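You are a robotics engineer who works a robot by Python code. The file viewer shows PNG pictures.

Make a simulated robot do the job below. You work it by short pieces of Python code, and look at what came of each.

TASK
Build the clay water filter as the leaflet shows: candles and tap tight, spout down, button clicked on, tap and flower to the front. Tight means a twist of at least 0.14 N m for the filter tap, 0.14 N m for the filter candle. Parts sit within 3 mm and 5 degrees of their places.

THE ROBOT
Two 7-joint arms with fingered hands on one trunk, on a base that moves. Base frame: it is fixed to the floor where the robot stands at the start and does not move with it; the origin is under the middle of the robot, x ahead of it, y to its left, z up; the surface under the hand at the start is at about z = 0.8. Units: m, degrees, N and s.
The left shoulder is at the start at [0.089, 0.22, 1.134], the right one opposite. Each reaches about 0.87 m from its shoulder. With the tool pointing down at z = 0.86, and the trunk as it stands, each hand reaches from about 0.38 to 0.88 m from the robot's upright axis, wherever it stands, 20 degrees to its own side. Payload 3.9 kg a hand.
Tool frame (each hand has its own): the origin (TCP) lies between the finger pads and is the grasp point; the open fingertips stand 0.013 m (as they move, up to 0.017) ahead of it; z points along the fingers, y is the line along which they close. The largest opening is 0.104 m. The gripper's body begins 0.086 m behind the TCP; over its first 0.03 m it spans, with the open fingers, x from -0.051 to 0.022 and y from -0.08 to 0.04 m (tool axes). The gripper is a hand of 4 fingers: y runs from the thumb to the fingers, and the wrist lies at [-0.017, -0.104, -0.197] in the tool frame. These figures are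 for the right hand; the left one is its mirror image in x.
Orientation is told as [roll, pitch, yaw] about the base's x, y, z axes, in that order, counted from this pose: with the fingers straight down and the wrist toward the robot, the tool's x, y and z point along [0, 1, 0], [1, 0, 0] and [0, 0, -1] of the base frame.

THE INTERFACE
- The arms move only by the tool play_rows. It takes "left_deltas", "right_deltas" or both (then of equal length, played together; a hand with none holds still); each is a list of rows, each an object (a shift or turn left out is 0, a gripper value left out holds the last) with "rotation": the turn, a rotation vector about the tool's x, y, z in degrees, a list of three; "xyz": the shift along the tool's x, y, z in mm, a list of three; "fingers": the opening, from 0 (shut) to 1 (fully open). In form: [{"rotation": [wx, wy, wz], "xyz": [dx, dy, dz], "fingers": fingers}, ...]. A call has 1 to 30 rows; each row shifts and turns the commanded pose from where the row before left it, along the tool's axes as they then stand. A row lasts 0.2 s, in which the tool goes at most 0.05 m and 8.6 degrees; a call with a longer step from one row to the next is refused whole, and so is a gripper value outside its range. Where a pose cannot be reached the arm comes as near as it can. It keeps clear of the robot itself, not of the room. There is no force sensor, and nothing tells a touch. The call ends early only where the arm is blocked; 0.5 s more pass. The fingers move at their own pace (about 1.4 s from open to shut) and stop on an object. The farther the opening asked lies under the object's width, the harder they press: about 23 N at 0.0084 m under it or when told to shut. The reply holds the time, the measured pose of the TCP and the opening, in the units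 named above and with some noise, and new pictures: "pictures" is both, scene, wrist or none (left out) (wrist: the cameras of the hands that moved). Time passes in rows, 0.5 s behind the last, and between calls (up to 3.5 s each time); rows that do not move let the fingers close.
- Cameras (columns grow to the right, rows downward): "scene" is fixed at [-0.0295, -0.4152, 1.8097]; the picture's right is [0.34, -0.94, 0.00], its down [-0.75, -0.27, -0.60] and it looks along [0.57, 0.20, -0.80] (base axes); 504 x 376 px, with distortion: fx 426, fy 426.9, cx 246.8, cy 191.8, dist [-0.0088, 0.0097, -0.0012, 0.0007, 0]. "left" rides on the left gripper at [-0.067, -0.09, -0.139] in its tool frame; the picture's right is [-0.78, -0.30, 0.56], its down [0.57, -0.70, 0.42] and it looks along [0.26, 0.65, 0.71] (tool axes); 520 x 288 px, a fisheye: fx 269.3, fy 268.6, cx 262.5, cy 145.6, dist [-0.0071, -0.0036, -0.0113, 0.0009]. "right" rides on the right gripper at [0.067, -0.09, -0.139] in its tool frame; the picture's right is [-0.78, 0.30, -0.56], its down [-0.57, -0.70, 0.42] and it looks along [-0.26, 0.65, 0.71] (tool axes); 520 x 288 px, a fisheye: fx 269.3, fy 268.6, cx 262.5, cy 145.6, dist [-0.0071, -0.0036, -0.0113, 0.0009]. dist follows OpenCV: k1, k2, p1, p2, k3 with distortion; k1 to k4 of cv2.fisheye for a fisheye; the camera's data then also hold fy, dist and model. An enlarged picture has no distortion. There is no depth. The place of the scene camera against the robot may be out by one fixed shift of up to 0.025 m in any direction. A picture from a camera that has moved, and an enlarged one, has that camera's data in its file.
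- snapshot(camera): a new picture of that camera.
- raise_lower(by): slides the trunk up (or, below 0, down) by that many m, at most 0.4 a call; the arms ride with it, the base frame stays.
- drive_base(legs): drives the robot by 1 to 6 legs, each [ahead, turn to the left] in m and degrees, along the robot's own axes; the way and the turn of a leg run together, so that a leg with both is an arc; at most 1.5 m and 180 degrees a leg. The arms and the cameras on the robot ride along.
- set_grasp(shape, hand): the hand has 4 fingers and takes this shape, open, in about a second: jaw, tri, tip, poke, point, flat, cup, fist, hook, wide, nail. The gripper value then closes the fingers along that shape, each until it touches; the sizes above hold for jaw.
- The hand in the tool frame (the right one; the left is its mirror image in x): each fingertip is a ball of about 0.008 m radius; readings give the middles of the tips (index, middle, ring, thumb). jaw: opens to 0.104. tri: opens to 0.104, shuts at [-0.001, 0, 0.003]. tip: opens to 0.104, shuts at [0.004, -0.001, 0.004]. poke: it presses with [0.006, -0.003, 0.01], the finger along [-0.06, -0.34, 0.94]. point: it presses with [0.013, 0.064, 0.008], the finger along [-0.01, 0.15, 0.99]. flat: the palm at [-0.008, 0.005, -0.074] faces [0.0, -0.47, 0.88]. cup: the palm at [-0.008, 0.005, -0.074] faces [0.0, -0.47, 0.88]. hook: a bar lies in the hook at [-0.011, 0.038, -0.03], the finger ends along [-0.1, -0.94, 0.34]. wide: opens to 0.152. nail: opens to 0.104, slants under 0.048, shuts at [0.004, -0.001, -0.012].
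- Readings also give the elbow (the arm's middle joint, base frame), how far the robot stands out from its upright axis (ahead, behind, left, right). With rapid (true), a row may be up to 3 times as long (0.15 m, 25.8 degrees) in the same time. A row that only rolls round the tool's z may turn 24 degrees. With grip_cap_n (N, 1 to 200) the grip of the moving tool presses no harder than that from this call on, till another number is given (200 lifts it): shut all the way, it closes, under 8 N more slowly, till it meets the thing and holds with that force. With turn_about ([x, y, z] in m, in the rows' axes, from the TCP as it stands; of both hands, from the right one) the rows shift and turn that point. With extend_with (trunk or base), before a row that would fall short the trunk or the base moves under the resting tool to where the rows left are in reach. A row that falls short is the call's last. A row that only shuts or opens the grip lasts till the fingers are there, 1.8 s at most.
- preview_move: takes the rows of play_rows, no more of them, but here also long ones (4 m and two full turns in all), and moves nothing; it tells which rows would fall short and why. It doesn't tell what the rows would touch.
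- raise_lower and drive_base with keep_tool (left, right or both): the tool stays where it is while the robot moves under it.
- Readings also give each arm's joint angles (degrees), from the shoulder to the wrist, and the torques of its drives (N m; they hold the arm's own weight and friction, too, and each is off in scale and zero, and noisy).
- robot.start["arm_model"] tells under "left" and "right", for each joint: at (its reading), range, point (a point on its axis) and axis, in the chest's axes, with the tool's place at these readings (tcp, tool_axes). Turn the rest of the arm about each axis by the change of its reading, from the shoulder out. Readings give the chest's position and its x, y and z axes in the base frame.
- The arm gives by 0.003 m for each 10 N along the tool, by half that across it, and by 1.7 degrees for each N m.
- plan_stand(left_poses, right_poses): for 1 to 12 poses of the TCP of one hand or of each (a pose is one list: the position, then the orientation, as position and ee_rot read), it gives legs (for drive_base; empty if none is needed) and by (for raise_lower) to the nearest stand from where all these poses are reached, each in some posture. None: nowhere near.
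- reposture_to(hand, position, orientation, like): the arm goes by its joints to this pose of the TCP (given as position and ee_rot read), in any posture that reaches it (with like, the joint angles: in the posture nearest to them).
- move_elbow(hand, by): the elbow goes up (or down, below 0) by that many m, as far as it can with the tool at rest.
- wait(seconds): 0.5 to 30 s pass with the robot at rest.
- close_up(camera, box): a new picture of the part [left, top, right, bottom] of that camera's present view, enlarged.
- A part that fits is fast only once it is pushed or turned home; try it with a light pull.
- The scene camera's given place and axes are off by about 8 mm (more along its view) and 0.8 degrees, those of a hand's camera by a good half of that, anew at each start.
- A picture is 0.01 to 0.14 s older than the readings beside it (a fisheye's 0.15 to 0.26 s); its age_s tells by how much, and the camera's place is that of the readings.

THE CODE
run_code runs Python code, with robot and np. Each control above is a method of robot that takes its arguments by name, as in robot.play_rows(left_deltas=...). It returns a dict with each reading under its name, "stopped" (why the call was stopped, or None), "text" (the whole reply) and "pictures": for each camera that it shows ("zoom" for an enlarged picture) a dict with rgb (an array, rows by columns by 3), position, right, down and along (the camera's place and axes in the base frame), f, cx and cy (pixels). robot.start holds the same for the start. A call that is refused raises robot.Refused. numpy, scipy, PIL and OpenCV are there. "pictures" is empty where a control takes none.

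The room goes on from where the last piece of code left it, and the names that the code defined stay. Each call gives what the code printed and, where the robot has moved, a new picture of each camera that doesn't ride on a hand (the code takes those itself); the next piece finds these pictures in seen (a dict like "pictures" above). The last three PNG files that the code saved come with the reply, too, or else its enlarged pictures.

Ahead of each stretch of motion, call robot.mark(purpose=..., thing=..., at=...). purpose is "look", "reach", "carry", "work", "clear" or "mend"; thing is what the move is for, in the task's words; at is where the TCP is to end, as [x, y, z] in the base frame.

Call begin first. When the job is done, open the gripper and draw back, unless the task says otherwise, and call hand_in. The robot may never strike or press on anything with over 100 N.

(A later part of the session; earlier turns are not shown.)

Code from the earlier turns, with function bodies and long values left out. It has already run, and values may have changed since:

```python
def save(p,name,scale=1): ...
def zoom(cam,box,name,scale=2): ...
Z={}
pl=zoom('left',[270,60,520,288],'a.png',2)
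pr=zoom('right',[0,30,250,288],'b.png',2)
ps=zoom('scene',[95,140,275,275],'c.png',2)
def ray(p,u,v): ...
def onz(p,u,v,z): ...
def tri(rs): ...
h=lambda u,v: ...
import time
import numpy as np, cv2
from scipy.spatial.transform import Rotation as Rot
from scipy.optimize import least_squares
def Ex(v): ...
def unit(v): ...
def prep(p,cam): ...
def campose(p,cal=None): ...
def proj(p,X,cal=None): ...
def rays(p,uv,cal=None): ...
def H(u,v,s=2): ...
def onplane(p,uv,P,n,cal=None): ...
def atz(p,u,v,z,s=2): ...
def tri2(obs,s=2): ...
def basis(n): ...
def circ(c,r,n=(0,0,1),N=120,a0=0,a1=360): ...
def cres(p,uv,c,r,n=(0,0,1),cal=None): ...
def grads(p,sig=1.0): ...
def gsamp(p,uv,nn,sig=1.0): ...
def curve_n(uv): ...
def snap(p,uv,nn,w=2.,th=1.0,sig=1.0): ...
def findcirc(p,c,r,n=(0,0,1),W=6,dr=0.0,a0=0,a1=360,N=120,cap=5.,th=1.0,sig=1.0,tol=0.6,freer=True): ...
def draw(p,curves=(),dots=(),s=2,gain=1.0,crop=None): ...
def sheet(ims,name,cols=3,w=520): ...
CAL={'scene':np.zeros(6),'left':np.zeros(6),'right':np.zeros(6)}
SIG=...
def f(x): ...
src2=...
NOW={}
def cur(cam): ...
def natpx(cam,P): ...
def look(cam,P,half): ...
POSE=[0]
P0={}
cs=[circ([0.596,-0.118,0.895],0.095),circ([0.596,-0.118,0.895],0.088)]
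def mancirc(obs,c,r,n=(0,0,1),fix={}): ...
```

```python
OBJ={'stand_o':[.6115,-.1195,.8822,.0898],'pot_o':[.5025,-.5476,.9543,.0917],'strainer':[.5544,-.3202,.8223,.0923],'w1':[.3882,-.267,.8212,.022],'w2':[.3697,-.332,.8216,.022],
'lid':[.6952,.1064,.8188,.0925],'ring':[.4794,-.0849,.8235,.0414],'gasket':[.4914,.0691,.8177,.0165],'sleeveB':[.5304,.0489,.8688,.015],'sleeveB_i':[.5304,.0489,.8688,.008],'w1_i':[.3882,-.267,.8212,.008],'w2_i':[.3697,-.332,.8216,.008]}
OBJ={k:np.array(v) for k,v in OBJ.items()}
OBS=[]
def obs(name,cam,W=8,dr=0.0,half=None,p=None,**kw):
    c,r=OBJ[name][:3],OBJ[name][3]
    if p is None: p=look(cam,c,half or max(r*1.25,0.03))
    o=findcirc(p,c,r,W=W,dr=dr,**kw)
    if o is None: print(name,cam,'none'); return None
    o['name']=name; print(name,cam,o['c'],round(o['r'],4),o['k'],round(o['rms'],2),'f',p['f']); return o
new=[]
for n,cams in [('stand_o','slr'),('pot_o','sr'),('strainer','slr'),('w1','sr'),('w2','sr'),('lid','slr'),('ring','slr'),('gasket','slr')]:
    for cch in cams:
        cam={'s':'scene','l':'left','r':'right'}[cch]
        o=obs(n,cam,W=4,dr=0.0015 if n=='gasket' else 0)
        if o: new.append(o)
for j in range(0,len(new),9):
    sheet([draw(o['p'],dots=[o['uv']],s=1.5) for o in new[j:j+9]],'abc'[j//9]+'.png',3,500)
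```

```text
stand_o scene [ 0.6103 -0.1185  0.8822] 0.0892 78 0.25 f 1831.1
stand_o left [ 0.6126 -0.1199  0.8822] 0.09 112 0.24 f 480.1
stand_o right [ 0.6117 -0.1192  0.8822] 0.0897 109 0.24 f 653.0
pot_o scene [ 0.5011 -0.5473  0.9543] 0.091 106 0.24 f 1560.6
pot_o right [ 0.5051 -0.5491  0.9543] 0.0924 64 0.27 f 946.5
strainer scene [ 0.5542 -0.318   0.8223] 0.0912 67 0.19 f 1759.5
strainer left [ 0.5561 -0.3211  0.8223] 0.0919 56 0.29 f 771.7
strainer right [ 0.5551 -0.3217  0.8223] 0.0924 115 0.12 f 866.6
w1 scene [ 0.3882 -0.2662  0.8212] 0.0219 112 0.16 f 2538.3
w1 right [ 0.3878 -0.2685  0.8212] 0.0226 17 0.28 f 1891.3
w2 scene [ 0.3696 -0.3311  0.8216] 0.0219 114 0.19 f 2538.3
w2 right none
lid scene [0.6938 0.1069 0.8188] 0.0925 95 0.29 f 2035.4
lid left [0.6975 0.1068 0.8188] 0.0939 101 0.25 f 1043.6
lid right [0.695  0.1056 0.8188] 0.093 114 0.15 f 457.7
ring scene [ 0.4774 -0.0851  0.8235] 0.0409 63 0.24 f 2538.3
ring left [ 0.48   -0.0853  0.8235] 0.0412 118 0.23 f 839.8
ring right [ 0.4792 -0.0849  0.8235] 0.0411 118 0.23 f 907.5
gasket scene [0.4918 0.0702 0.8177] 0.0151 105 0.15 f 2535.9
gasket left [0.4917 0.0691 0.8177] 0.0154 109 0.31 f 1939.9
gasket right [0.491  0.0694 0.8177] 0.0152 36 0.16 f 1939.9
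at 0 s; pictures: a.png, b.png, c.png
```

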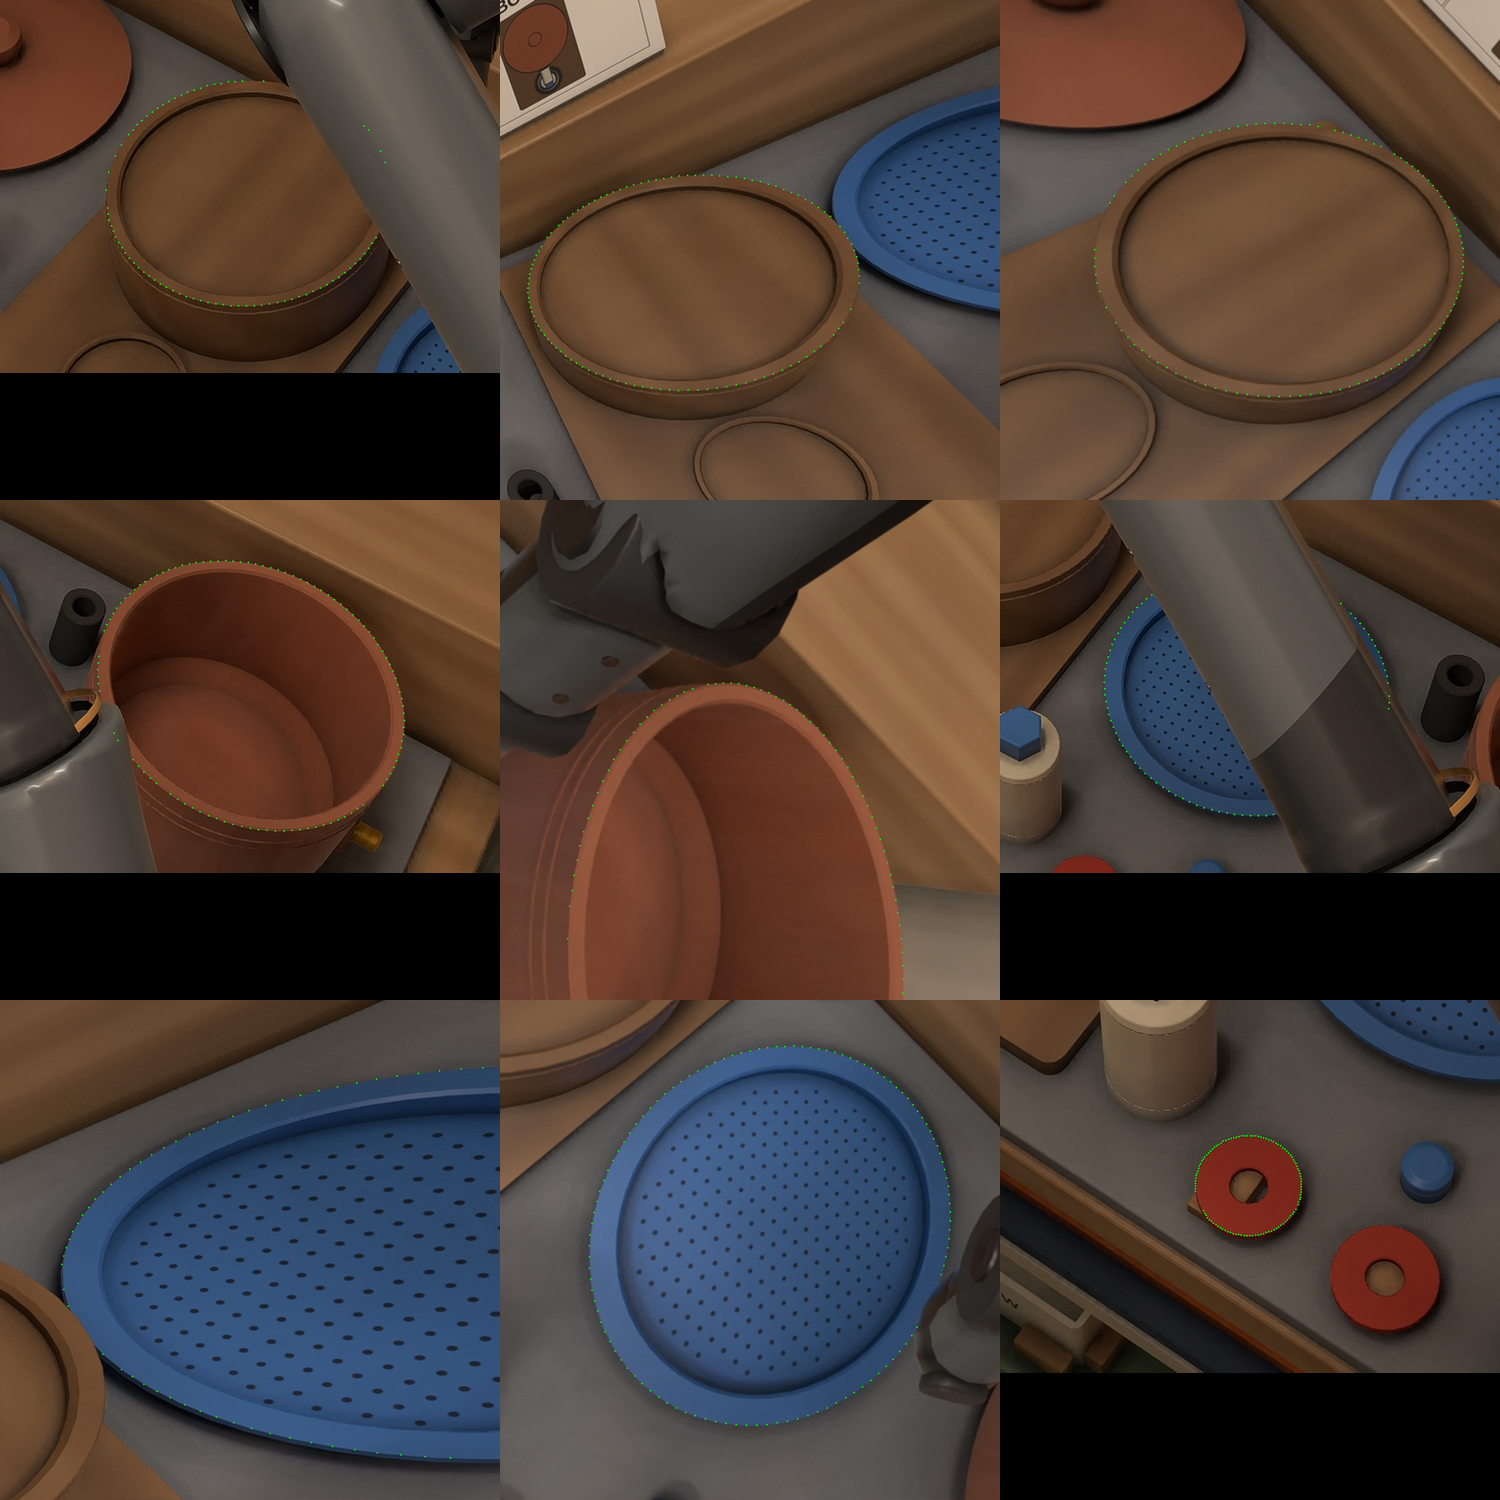

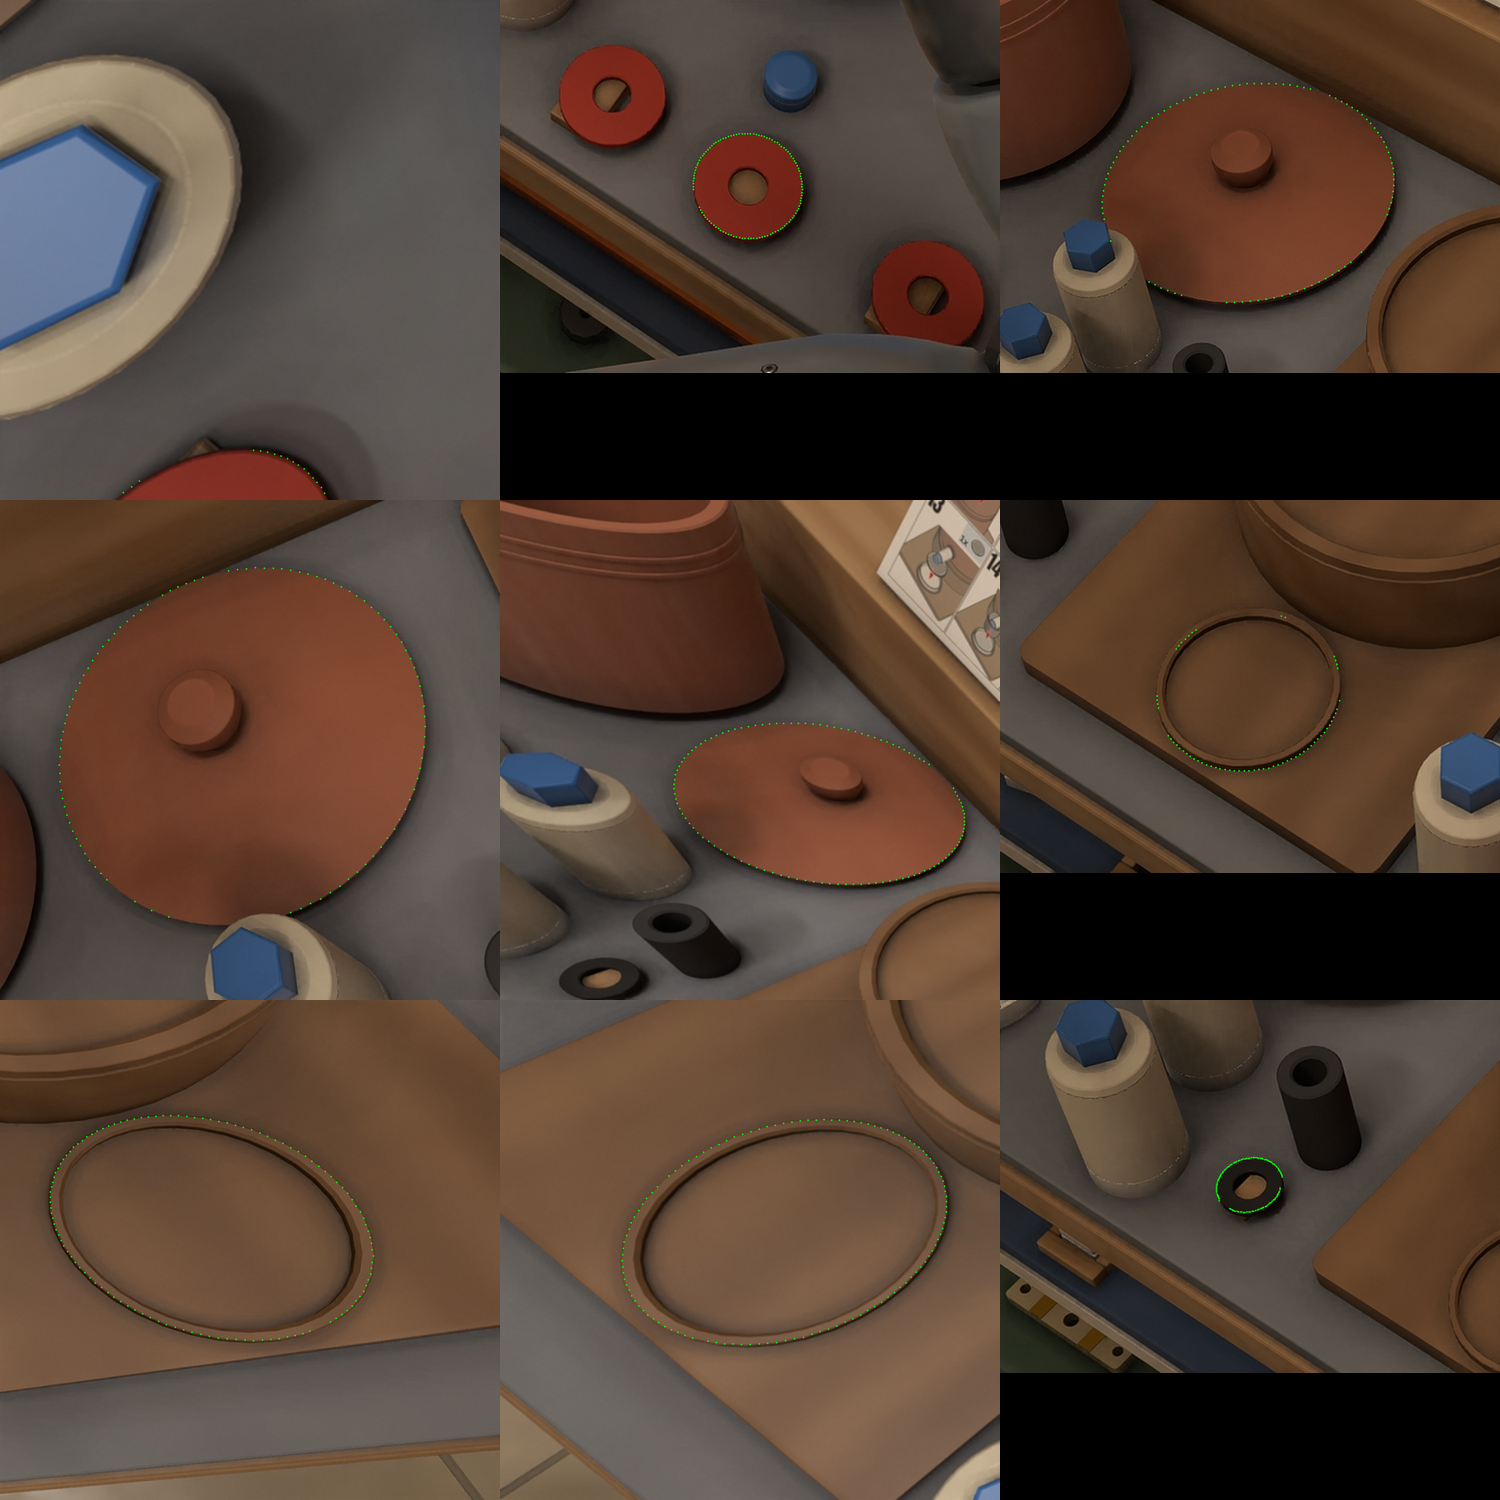

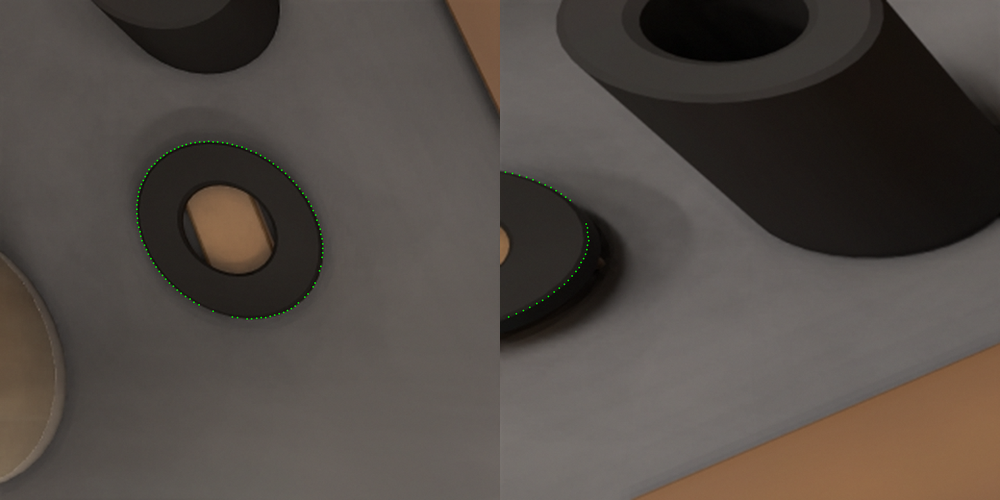

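```python
src3=r'''
def BA(OBS,PTS={},verbose=True,posesig=(0.0003,0.03),extra=None,apply=True):
    on=sorted({o['name'] for o in OBS}); pn=list(PTS)
    imgs=[o['p'] for o in OBS]+[q[0] for k in pn for q in PTS[k]]
    poses=sorted({(p['cam'],p.get('pose',0)) for p in imgs if p['cam']!='scene'})
    O0=np.array([OBJ[k] for k in on]).reshape(-1,4); X0=np.array([tri2(PTS[k])[0] for k in pn]).reshape(-1,3)
    psig=np.r_[[posesig[0]]*3,[np.radians(posesig[1])]*3]
    a=18;b=a+6*len(poses);c=b+O0.size
    cams=['scene','left','right']
    def un(x):
        cal={k:x[6*i:6*i+6]*SIG[k] for i,k in enumerate(cams)}
        pc={q:{q[0]:cal[q[0]]+x[a+6*i:a+6*i+6]*psig} for i,q in enumerate(poses)}
        return cal,pc,O0+x[b:c].reshape(-1,4)/1000,X0+x[c:].reshape(-1,3)/1000
    sub=[o['uv'][np.linspace(0,len(o['uv'])-1,min(24,len(o['uv']))).astype(int)] for o in OBS]
    def f(x,parts=False):
        cal,pc,O,X=un(x); res=[]
        cc=lambda p: cal if p['cam']=='scene' else pc[(p['cam'],p.get('pose',0))]
        for o,uv in zip(OBS,sub):
            q=O[on.index(o['name'])]; D=np.linalg.norm(q[:3]-o['p']['p0'])
            sg=np.hypot(0.5,0.0003*o['p']['f']/D)*o.get('sg',1)
            res.append(cres(o['p'],uv,q[:3],q[3],o['n'],cc(o['p']))/sg)
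        for j,k in enumerate(pn):
            for p,u,v in PTS[k]: res.append((proj(p,X[j],cc(p))-H(u,v))/np.hypot(0.5,0.0002*p['f']/np.linalg.norm(X[j]-p['p0'])))
        if parts: return res
        if extra: res.append(extra(cal,dict(zip(on,O)),dict(zip(pn,X))))
        return np.concatenate([x[:b],x[b:c]/30]+res)
    x0=np.zeros(c+X0.size)
    for i,k in enumerate(cams): x0[6*i:6*i+6]=CAL[k]/SIG[k]
    s=least_squares(f,x0,loss='soft_l1',f_scale=2.,max_nfev=25)
    cal,pc,O,X=un(s.x); sd=np.sqrt(np.diag(np.linalg.pinv(s.jac.T@s.jac)))
    if apply:
        CAL.update(cal)
        for k,q in zip(on,O): OBJ[k]=q
        for k,q in zip(pn,X): PX[k]=q
    if verbose:
        for i,k in enumerate(cams): print(k,np.round(cal[k][:3]*1000,1),np.round(np.degrees(cal[k][3:]),2),'+-',np.round(sd[6*i:6*i+3]*SIG[k][:3]*1000,1),np.round(np.degrees(sd[6*i+3:6*i+6]*SIG[k][3:]),2))
        for j,k in enumerate(on): print(k,O[j],np.round(sd[b+4*j:b+4*j+4],1))
        for j,k in enumerate(pn): print(k,X[j])
        r=f(s.x,True); print('worst',sorted([(round(float(np.sqrt(np.mean(q**2))),2),o['name'],o['p']['cam'],o['p'].get('pose',0)) for q,o in zip(r,OBS)])[::-1][:6])
        print('pose corr',np.round(np.abs(s.x[a:b]).reshape(-1,6).max(1),1))
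PX={}
'''
open('vis3.py','w').write(src3); exec(src3)
OBS=[o for o in new if o['k']>40]
OBS.append(obs('w1','right',p=P0['r_tap'],W=4)); P0['r_tap']['pose']=0
OBS.append(obs('w2','right',p=P0['r_tap'],W=4))
SIG={'scene':np.r_[[.012]*3,[np.radians(.5)]*3],'left':np.r_[[.0028]*3,[np.radians(.3)]*3],'right':np.r_[[.0028]*3,[np.radians(.3)]*3]}
t0=time.time();BA(OBS);print(time.time()-t0)
```

```text
w1 right [ 0.3882 -0.2681  0.8212] 0.0221 119 0.15 f 373.4
w2 right [ 0.3696 -0.3335  0.8216] 0.0222 109 0.15 f 373.4
scene [-2.2 -8.4 18.4] [ 0.21  0.01 -0.02] +- [3.3 2.8 8.5] [0.08 0.14 0.17]
left [-2.5  0.9 -0. ] [-0.09  0.06 -0.33] +- [2.5 2.2 2.1] [0.13 0.12 0.16]
right [1.6 2.8 0.4] [-0.16 -0.04  0.24] +- [2.4 2.3 2. ] [0.13 0.11 0.15]
gasket [0.4904 0.0667 0.83   0.0149] [2.3 2.9 5.3 0.2]
lid [0.6916 0.1038 0.8289 0.0917] [3.6 3.3 5.4 1. ]
pot_o [ 0.507  -0.5454  0.9543  0.0912] [2.7 5.4 4.1 1. ]
ring [ 0.4794 -0.0849  0.831   0.0406] [2.2 2.2 5.3 0.5]
stand_o [ 0.6098 -0.1185  0.8901  0.0884] [2.8 2.2 4.7 1. ]
strainer [ 0.5545 -0.317   0.8313  0.0905] [2.6 3.3 5.3 1. ]
w1 [ 0.3906 -0.2652  0.8285  0.0217] [2.3 2.8 5.3 0.2]
w2 [ 0.3724 -0.3296  0.828   0.0218] [2.4 3.3 5.4 0.2]
worst [(0.97, 'ring', 'scene', 0), (0.94, 'ring', 'right', 0), (0.81, 'stand_o', 'scene', 0), (0.64, 'stand_o', 'right', 0), (0.64, 'lid', 'right', 0), (0.63, 'ring', 'left', 0)]
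pose corr [0.1 0.1]
3.1311328411102295
at 0 s; pictures: none, as the robot has not moved
```

```python
RB=np.array([[0,1,0],[1,0,0],[0,0,-1.]]).T
def Rof(rpy): return Rot.from_euler('xyz',rpy,degrees=True).as_matrix()@RB
def rpyof(R): return Rot.from_matrix(R@RB.T).as_euler('xyz',degrees=True)
ST=dict(robot.start)
def TP(hand): return np.array(ST[hand+'_position']),Rof(ST[hand+'_ee_rot'])
for hand in ['left','right']:
    P,R=TP(hand); p=cur(hand)
    print(hand,R.T@(p['p0']-P),'\n',(R.T@p['R0']).T)
def ball(p,c,r):
    o,_=campose(p); return circ(c,r,c-o,60)
ims=[]
for hand in ['left','right']:
    P,R=TP(hand); tips=P+np.array(ST[hand+'_fingertips'])@R.T
    p=look(hand,tips[:2].mean(0),0.03); ims.append(draw(p,[ball(p,t,.008) for t in tips],gain=1.8))
    p=look(hand,tips[3],0.02); ims.append(draw(p,[ball(p,t,.008) for t in tips],gain=1.8))
sheet(ims,'a.png',2,700)
P,R=TP('left'); tips=P+np.array(ST['left_fingertips'])@R.T
p=look('scene',P+[0,0,.02],0.05); draw(p,[ball(p,t,.008) for t in tips],gain=1.8).save('b.png')
```

```text
left [-0.0686 -0.0891 -0.139 ] 
 [[-0.7757 -0.2958  0.5575]
 [ 0.5723 -0.7021  0.4237]
 [ 0.2661  0.6477  0.7139]]
right [ 0.0672 -0.0896 -0.1398] 
 [[-0.7759  0.2962 -0.5569]
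 [-0.5728 -0.7008  0.4253]
 [-0.2643  0.649   0.7134]]
at 0 s; pictures: a.png, b.png
```

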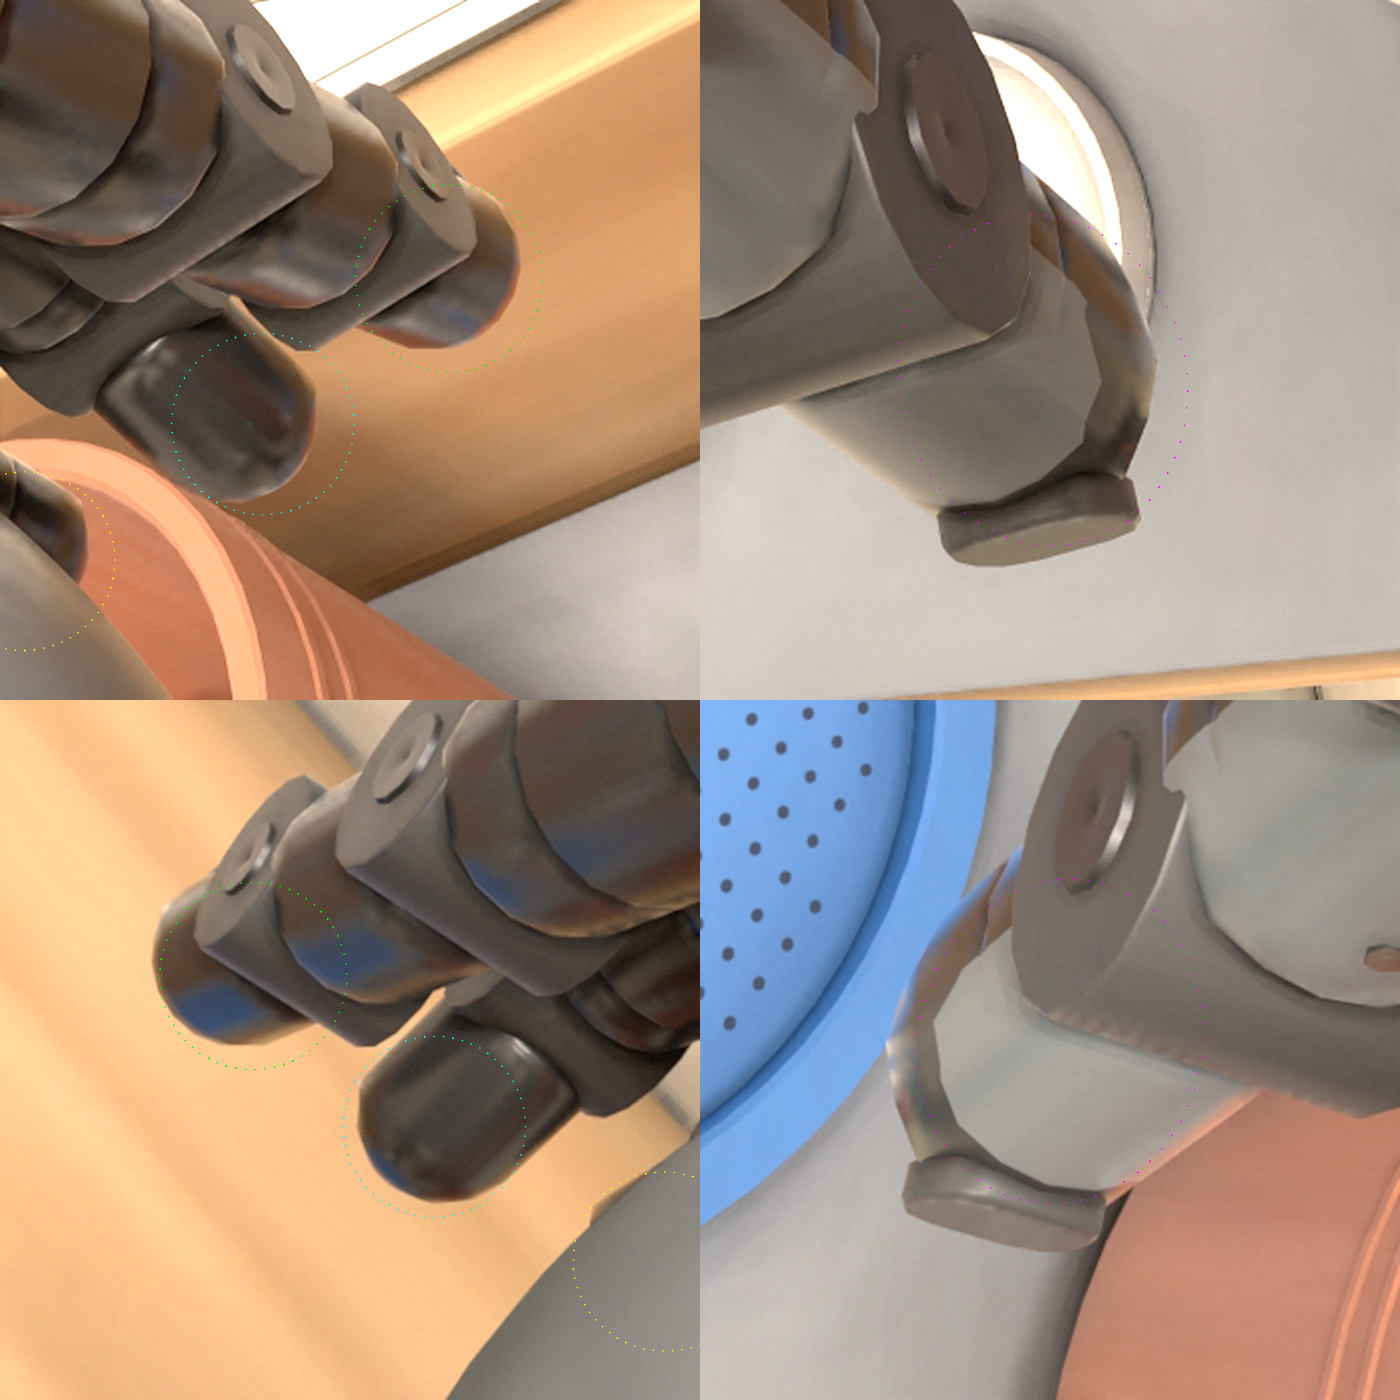

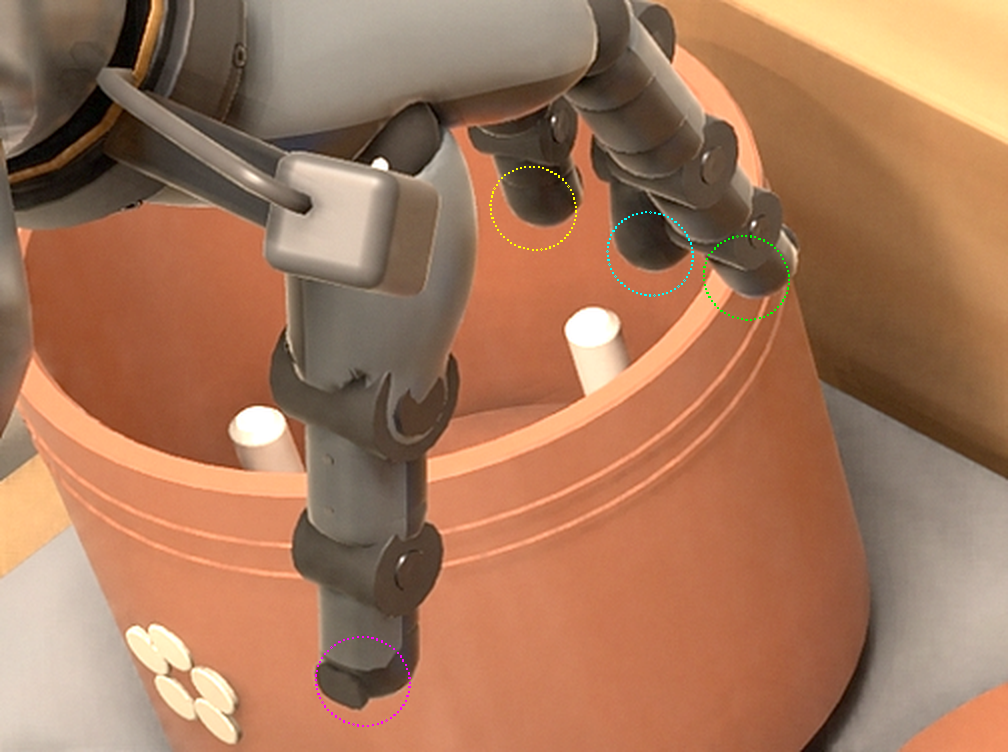

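```python
P0['r_wide']=prep(robot.close_up(camera='right',box=[100,260,400,288])['pictures']['zoom'],'right'); draw(P0['r_wide'],gain=1.3).save('a.png')
P0['l_wide']=prep(robot.close_up(camera='left',box=[60,60,460,288])['pictures']['zoom'],'left'); draw(P0['l_wide'],gain=1.3).save('b.png')
P0['s_all']=prep(robot.close_up(camera='scene',box=[0,0,504,376])['pictures']['zoom'],'scene'); draw(P0['s_all'],s=3,gain=1.4).save('c.png')
print('estop',tri2([(pl,619,690),(pr,47,629)]),'green',tri2([(pl,816,645),(pr,256,678)]))
print('floor x',tri2([(pl,868,595),(pr,188,535)]))
print('table FL',atz(pl,90,494,.815),'FR',atz(pr,770,886,.815))
print('shelf FR corner',tri2([(P0['r_pot'],924,699),(pr,942,540)]))
```

```text
estop (array([0.152 , 0.1186, 0.2705]), [0.6, 0.6]) green (array([ 0.1487, -0.1148,  0.2577]), [0.4, 0.4])
floor x (array([ 0.3421, -0.069 ,  0.8129]), [17.5, 17.5])
table FL [0.5569 0.5217 0.815 ] FR [ 0.2572 -0.6543  0.815 ]
shelf FR corner (array([ 0.4442, -0.2223,  1.3027]), [0.0, 0.0])
at 0 s; pictures: a.png, b.png, c.png
```

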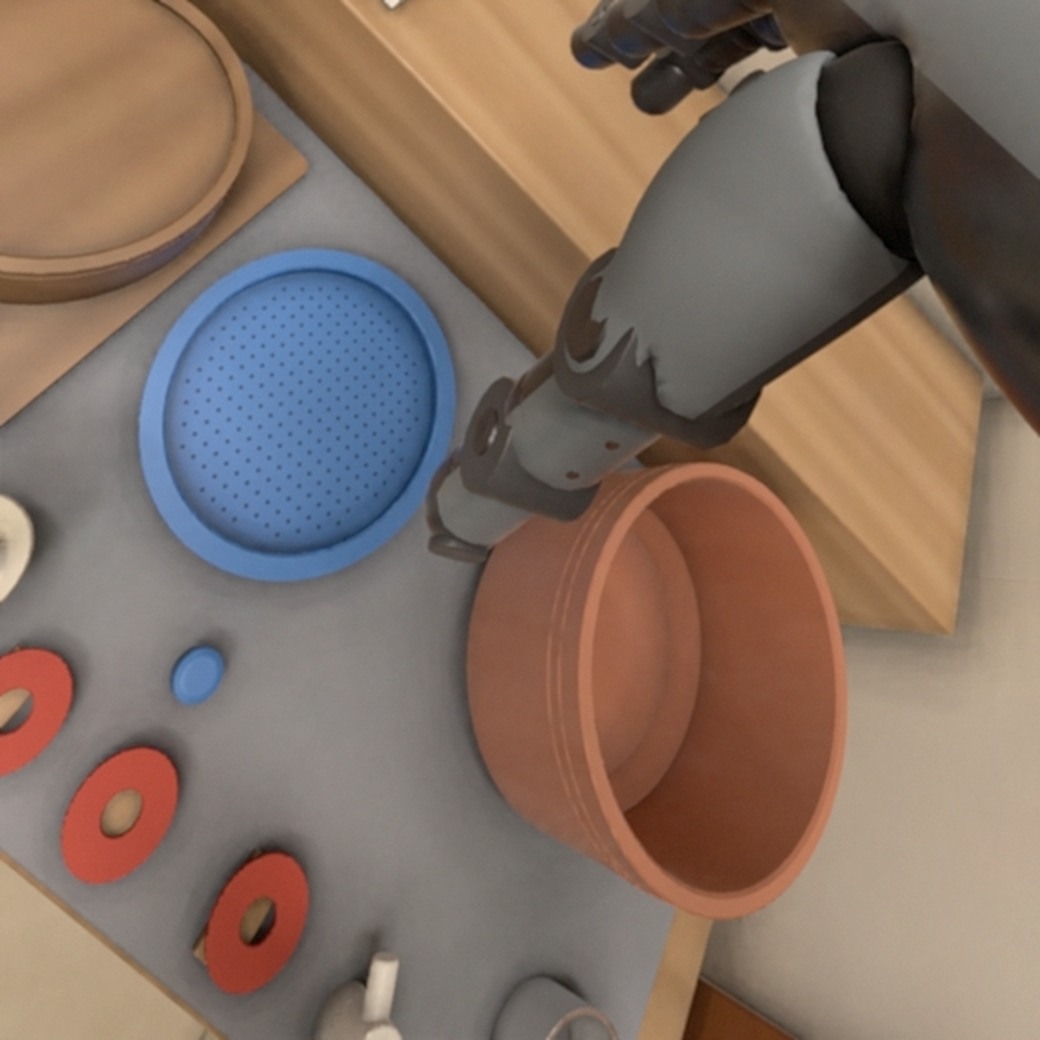

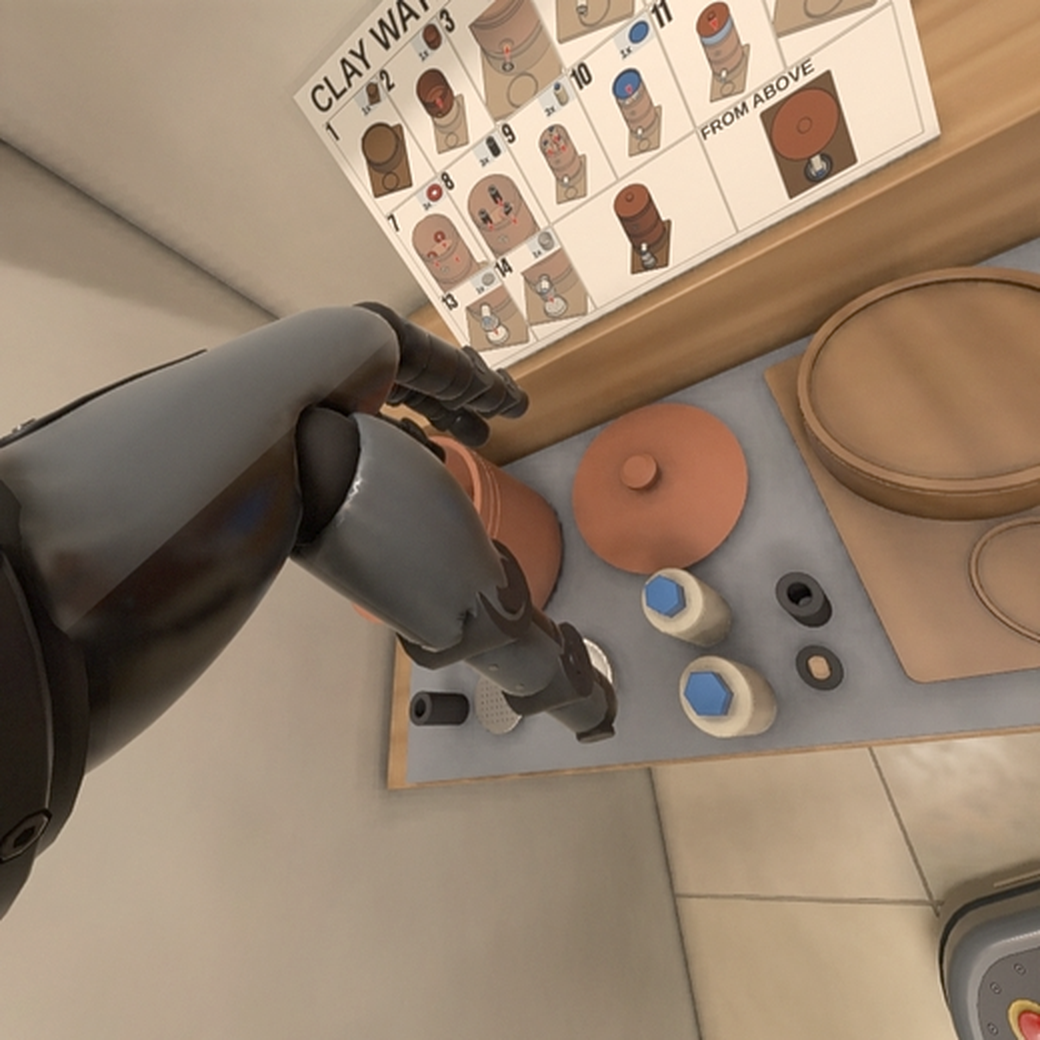

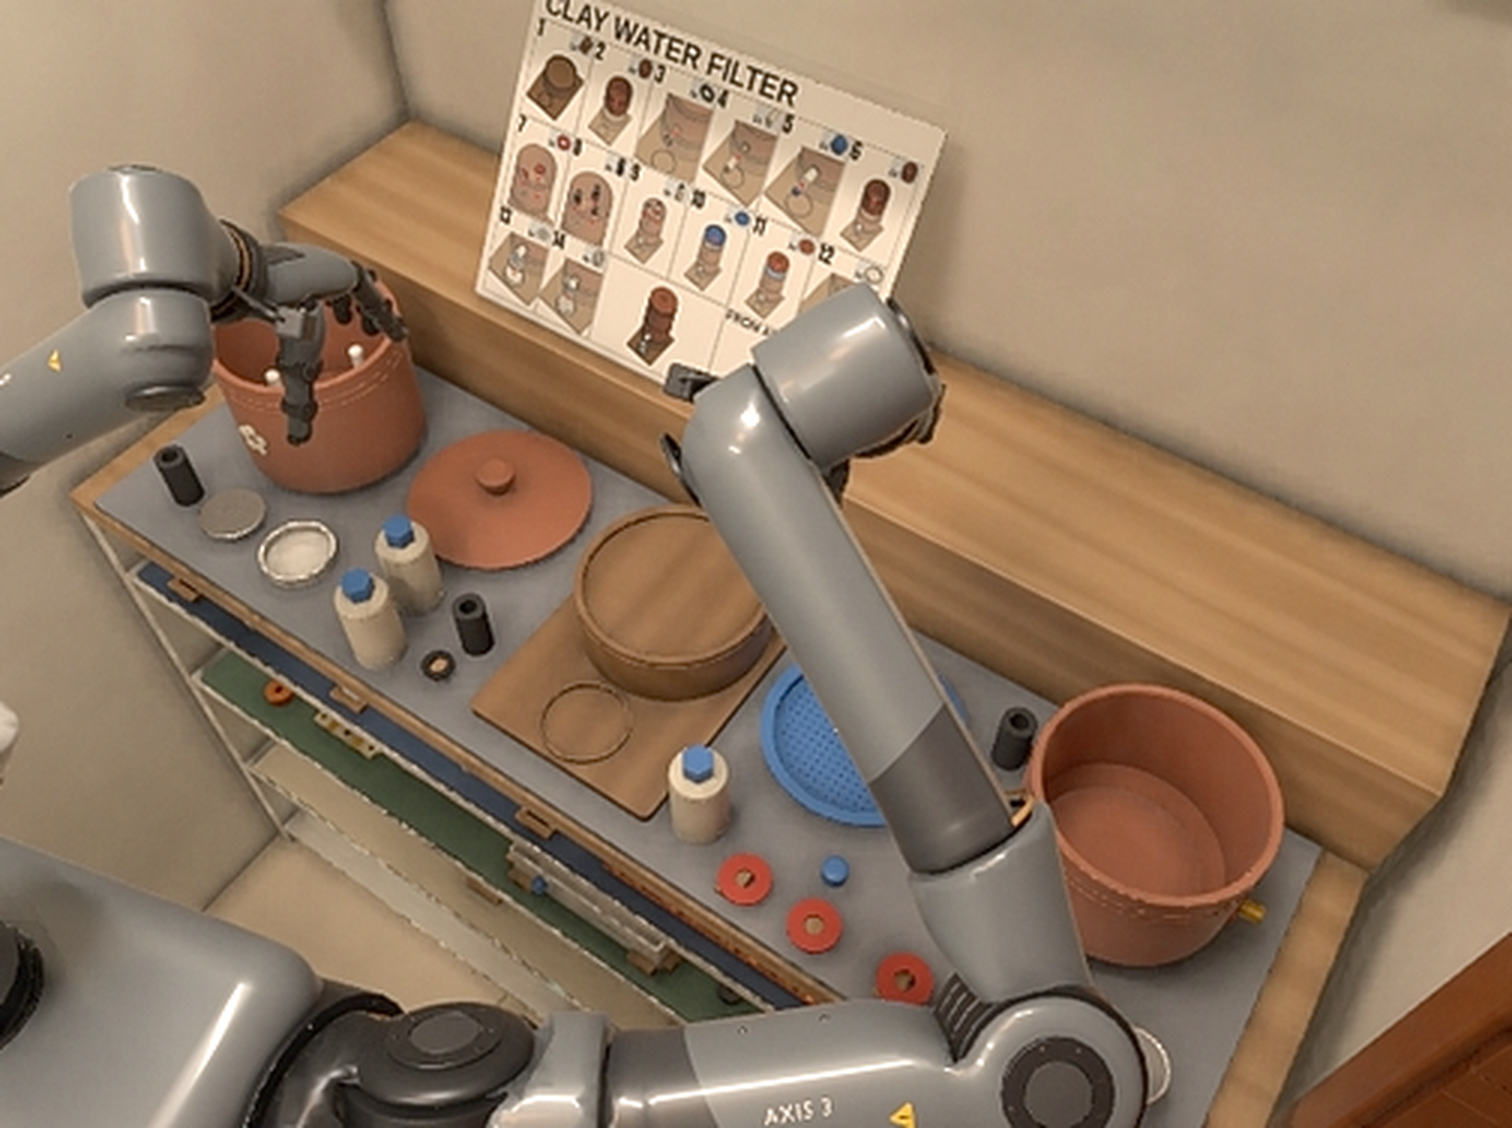

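```python
TH=np.radians(-14.3)
RT=np.array([[np.cos(TH),-np.sin(TH),0],[np.sin(TH),np.cos(TH),0],[0,0,1]])
toT=lambda X:np.asarray(X,float)@RT
frT=lambda X:np.asarray(X,float)@RT.T
A=P0['s_all']
def s3(u,v): return (A,(u+.5)*2/3-.5,(v+.5)*2/3-.5)
for n,o in {'riser FR top':[s3(1443,797),(P0['r_pot'],924,699)],'riser BR top':[s3(1508,600),(P0['r_pot'],975,266)],'table FL':[s3(72,496),(pl,90,494)],
 'leaf BR':[(P0['l_wide'],941,133),(P0['r_tap'],639,127)],'leaf TL':[s3(536,0),(P0['l_wide'],294,96)],'leaf TR':[s3(947,131),(pr,861,38)]}.items():
    X,e=tri2(o); print(n,toT(X),e)
for z in (.81,.82):
    print(z,'riser foot R',toT(atz(A,1367,873,z,3)),'mat BR',toT(atz(A,1318,845,z,3)),'table FL',toT(atz(A,72,496,z,3)),'FR',toT(atz(pr,770,886,z)))
print('wall-floor left',toT(atz(A,207,910,0,3)),toT(atz(A,283,835,0,3)),toT(atz(P0['l_wide'],652,770,0)),toT(atz(P0['l_wide'],703,1035,0)))
print('wall-floor right',toT(atz(pr,585,738,0)),toT(atz(pr,415,1035,0)))
print('base front',atz(pl,640,560,.24),atz(pl,540,610,.24),atz(pr,350,610,.24),atz(pr,260,565,.24))
for k in OBJ: print(k,toT(OBJ[k][:3]),OBJ[k][3])
```

```text
riser FR top [ 0.75   -0.5834  0.9409] [0.4, 0.4]
riser BR top [ 0.9579 -0.5749  0.9481] [0.4, 0.4]
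table FL [0.4106 0.6481 0.8103] [0.0, 0.0]
leaf BR [ 0.7681 -0.0321  0.9498] [0.2, 0.2]
leaf TL [0.8874 0.3673 1.2105] [3.9, 3.9]
leaf TR [ 0.9176 -0.0326  1.2085] [0.4, 0.4]
0.81 riser foot R [ 0.7441 -0.5793  0.81  ] mat BR [ 0.746  -0.5373  0.81  ] table FL [0.4107 0.6485 0.81  ] FR [ 0.4101 -0.5752  0.81  ]
0.82 riser foot R [ 0.7374 -0.5775  0.82  ] mat BR [ 0.7393 -0.5359  0.82  ] table FL [0.4075 0.6379 0.82  ] FR [ 0.4116 -0.5657  0.82  ]
wall-floor left [0.2624 0.6749 0.    ] [0.4105 0.6711 0.    ] [0.3795 0.6671 0.    ] [-0.0185  0.6663  0.    ]
wall-floor right [ 0.2815 -0.6973  0.    ] [-0.0719 -0.6958  0.    ]
base front [ 0.2539 -0.0122  0.24  ] [0.2339 0.1571 0.24  ] [ 0.2343 -0.1579  0.24  ] [ 0.2528 -0.0046  0.24  ]
stand_o [0.6201 0.0358 0.8901] 0.08843350649748116
pot_o [ 0.626  -0.4033  0.9543] 0.09122855863365383
strainer [ 0.6156 -0.1702  0.8313] 0.09054461824122698
w1 [ 0.444  -0.1605  0.8285] 0.021745336142866948
w2 [ 0.4423 -0.2274  0.828 ] 0.021769355576882917
lid [0.6446 0.2714 0.8289] 0.09171698530461088
ring [0.4855 0.0361 0.831 ] 0.04063952933711928
gasket [0.4588 0.1858 0.83  ] 0.01493168444271428
sleeveB [0.5019 0.1784 0.8688] 0.015
sleeveB_i [0.5019 0.1784 0.8688] 0.008
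w1_i [ 0.4421 -0.1628  0.8212] 0.008
w2_i [ 0.4402 -0.2304  0.8216] 0.008
at 0 s; pictures: none, as the robot has not moved
```

```python
src4=r'''
AM={h:{k:np.array(v,float) for k,v in robot.start['arm_model'][h].items()} for h in ('left','right')}
for h_ in AM:
    AM[h_]['axis']/=np.linalg.norm(AM[h_]['axis'],axis=1,keepdims=True)
    u_,_,v_=np.linalg.svd(AM[h_]['tool_axes'].T); AM[h_]['R']=u_@v_
def rod(a,t):
    K=np.array([[0,-a[2],a[1]],[a[2],0,-a[0]],[-a[1],a[0],0]]); return np.eye(3)+np.sin(t)*K+(1-np.cos(t))*K@K
def Rz(d): return rod([0,0,1.],np.radians(d))
def Rx(d): return rod([1.,0,0],np.radians(d))
def Ry(d): return rod([0,1.,0],np.radians(d))
def fk(hand,q,base):
    # base = x,y,heading,chest z ; returns tcp, R, joint points, axes in the base frame
    m=AM[hand]; R=Rz(base[2]); t=np.array([base[0],base[1],base[3]]); ps=[];ax=[]
    for i in range(7):
        ps.append(R@m['point'][i]+t); ax.append(R@m['axis'][i])
        Ri=rod(m['axis'][i],np.radians(q[i]-m['at'][i]))
        t=t+R@(m['point'][i]-Ri@m['point'][i]); R=R@Ri
    return R@m['tcp']+t,R@m['R'],np.array(ps),np.array(ax)
def rv(R): return Rot.from_matrix(R).as_rotvec()
def ik(hand,P,R,base,q0,it=40,center=0.0,qref=None):
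    m=AM[hand]; q=np.array(q0,float); lo,hi=m['range'][:,0]+2,m['range'][:,1]-2
    for k in range(it):
        p,r,ps,ax=fk(hand,q,base); e=np.r_[P-p,0.25*rv(R@r.T)]
        if np.linalg.norm(e)<2e-4 and (center==0 or k>=it-1 or k>6): break
        J=np.vstack([np.cross(ax,p-ps).T,0.25*ax.T]); w=np.ones(7)
        for rep in range(2):
            Jw=J*w; Ji=Jw.T@np.linalg.inv(Jw@Jw.T+1e-4*np.eye(6)); dq=Ji@e
            if center and k<6:
                g=-center*((q-(lo+hi)/2)/((hi-lo)/2))**5
                dq=dq+w*((np.eye(7)-Ji@Jw)@g)
            dq=np.degrees(dq); dq*=min(1,20/(np.abs(dq).max()+1e-9))
            bad=((q+dq>hi)&(dq>0))|((q+dq<lo)&(dq<0))
            if not bad.any(): break
            w=w*(~bad)
        q=np.clip(q+dq,lo,hi)
    p,r,ps,ax=fk(hand,q,base)
    return q,float(np.linalg.norm(np.r_[P-p,0.25*rv(R@r.T)]))
def margin(hand,q): 
    m=AM[hand]['range']; return float(np.minimum(q-m[:,0],m[:,1]-q).min())
BULB={'left':1,'right':1}
def spheres(hand,q,base,fing=True):
    p,R,ps,ax=fk(hand,q,base); s=[]; sx=1 if hand=='right' else -1
    W=ps[5]; B=W+0.078*BULB[hand]*ax[5]; E=ps[3]; S=ps[1]
    for t in np.linspace(0,1,5): s.append([*(S+(E-S)*t),.062])
    for t in np.linspace(.2,1,6): s.append([*(E+(B-E)*t),.048])
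    s.append([*W,.062]); s.append([*(W-0.025*BULB[hand]*ax[5]),.055]); s.append([*ps[6],.048])
    for c,r in [((-.014,-.03,-.115),.035),((-.028,.012,-.092),.025),((.002,.012,-.092),.025),((.067,-.09,-.139),.022),((0,-.052,-.09),.02)]:
        s.append([*(p+R@(np.array(c)*[sx,1,1])),r])
    return np.array(s)
def curbase():
    b=ST['robot x, y, heading']; c=ST['chest position']; return np.array([c[0],c[1],b[2],c[2]])
'''
open('kin.py','w').write(src4); exec(src4)
for hand in AM:
    p,R,ps_,ax=fk(hand,AM[hand]['at'],curbase()); print(hand,p,ps_,ax[5],np.linalg.norm(ps_[3]-ps_[1]),np.linalg.norm(ps_[5]-ps_[3]))
BULB={'left':1,'right':-1}
cs=[np.vstack([ball(A,s[:3],s[3]) for s in spheres(hand,AM[hand]['at'],curbase())]) for hand in AM]
draw(A,cs,s=2.5,gain=1.3).save('a.png')
```

```text
left [0.534  0.1062 1.1277] [[0.0696 0.1532 1.1223]
 [0.0882 0.2192 1.1336]
 [0.1569 0.269  1.1154]
 [0.3344 0.3674 1.0894]
 [0.3705 0.2838 1.1564]
 [0.4295 0.123  1.3242]
 [0.4626 0.123  1.2803]] [-0.7159 -0.4431 -0.5396] 0.2907427041217028 0.3520034232788084
right [ 0.5338 -0.287   1.1638] [[ 0.0696 -0.1539  1.1223]
 [ 0.0859 -0.221   1.1299]
 [ 0.117  -0.302   1.1298]
 [ 0.212  -0.4823  1.1474]
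 [ 0.2841 -0.425   1.213 ]
 [ 0.4293 -0.3038  1.3603]
 [ 0.4624 -0.3038  1.3164]] [ 0.5709 -0.6992  0.4304] 0.2906632931761422 0.35271511166946046
at 0 s; pictures: a.png
```

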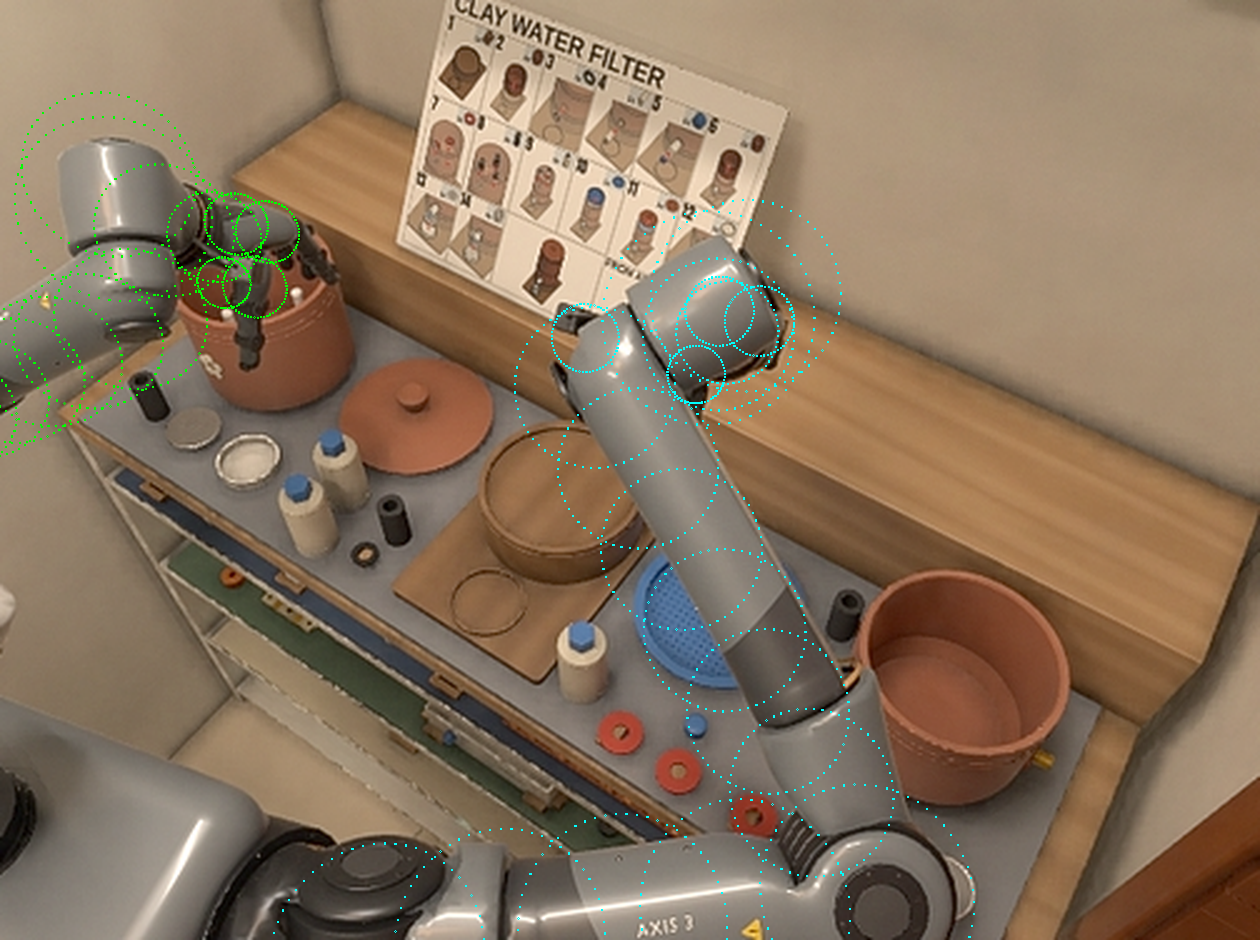

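```python
src4=src4.replace("0.078*BULB","0.062*BULB").replace("(S+(E-S)*t),.062","(S+(E-S)*t),.055").replace("(E+(B-E)*t),.048","(E+(B-E)*t),.038").replace("[*W,.062]","[*W,.048]").replace("W-0.025*BULB[hand]*ax[5]),.055","W-0.012*BULB[hand]*ax[5]),.042").replace("[*ps[6],.048]","[*ps[6],.038]").replace("BULB={'left':1,'right':1}","BULB={'left':1,'right':-1}")
open('kin.py','w').write(src4); exec(src4)
c=OBJ['pot_o'][:3]
def f(x):
    u=np.array([np.cos(np.radians(x[0])),np.sin(np.radians(x[0])),0]); o=np.array([c[0],c[1],x[1]])
    return np.r_[proj(Z['s'],o+u*x[2])-H(651,334),proj(Z['s'],o+u*x[3])-H(722,372)]
s=least_squares(f,[-110,.85,.093,.11],x_scale=[1,.001,.001,.001]);print('stud',s.x,s.fun)
for z in (.84,.85,.86,.87):
    a=atz(Z['s'],651,334,z)-c;b=atz(Z['s'],722,372,z)-c
    print(z,np.degrees(np.arctan2(a[1],a[0])),np.hypot(*a[:2]),np.degrees(np.arctan2(b[1],b[0])),np.hypot(*b[:2]))
print('stud dia',np.linalg.norm(atz(Z['s'],738,343,.86)-atz(Z['s'],707,403,.86)))
P0['s_up']=look('scene',[.72,.33,.89],.13); draw(P0['s_up'],gain=1.3).save('a.png')
P0['s_pot2']=look('scene',[.50,-.545,.885],.14); draw(P0['s_pot2'],[circ([c[0],c[1],.815],.091),circ([c[0],c[1],.815],.08),circ(c,.0912)],gain=1.3).save('b.png')
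```

```text
stud [-103.1511    0.8618    0.0969    0.111 ] [-0. -0. -0. -0.]
0.84 -95.97260492128139 0.10030846373960753 -96.87563286950738 0.1146719255853656
0.85 -99.19638394873215 0.09855114112544769 -99.69760940957595 0.11283331545227142
0.86 -102.5262370188551 0.09711651850707989 -102.60575203408006 0.11127707227072998
0.87 -105.94400324893103 0.09601906137441893 -105.58845582195879 0.11001517953917099
stud dia 0.015057525264819837
at 0 s; pictures: a.png, b.png
```

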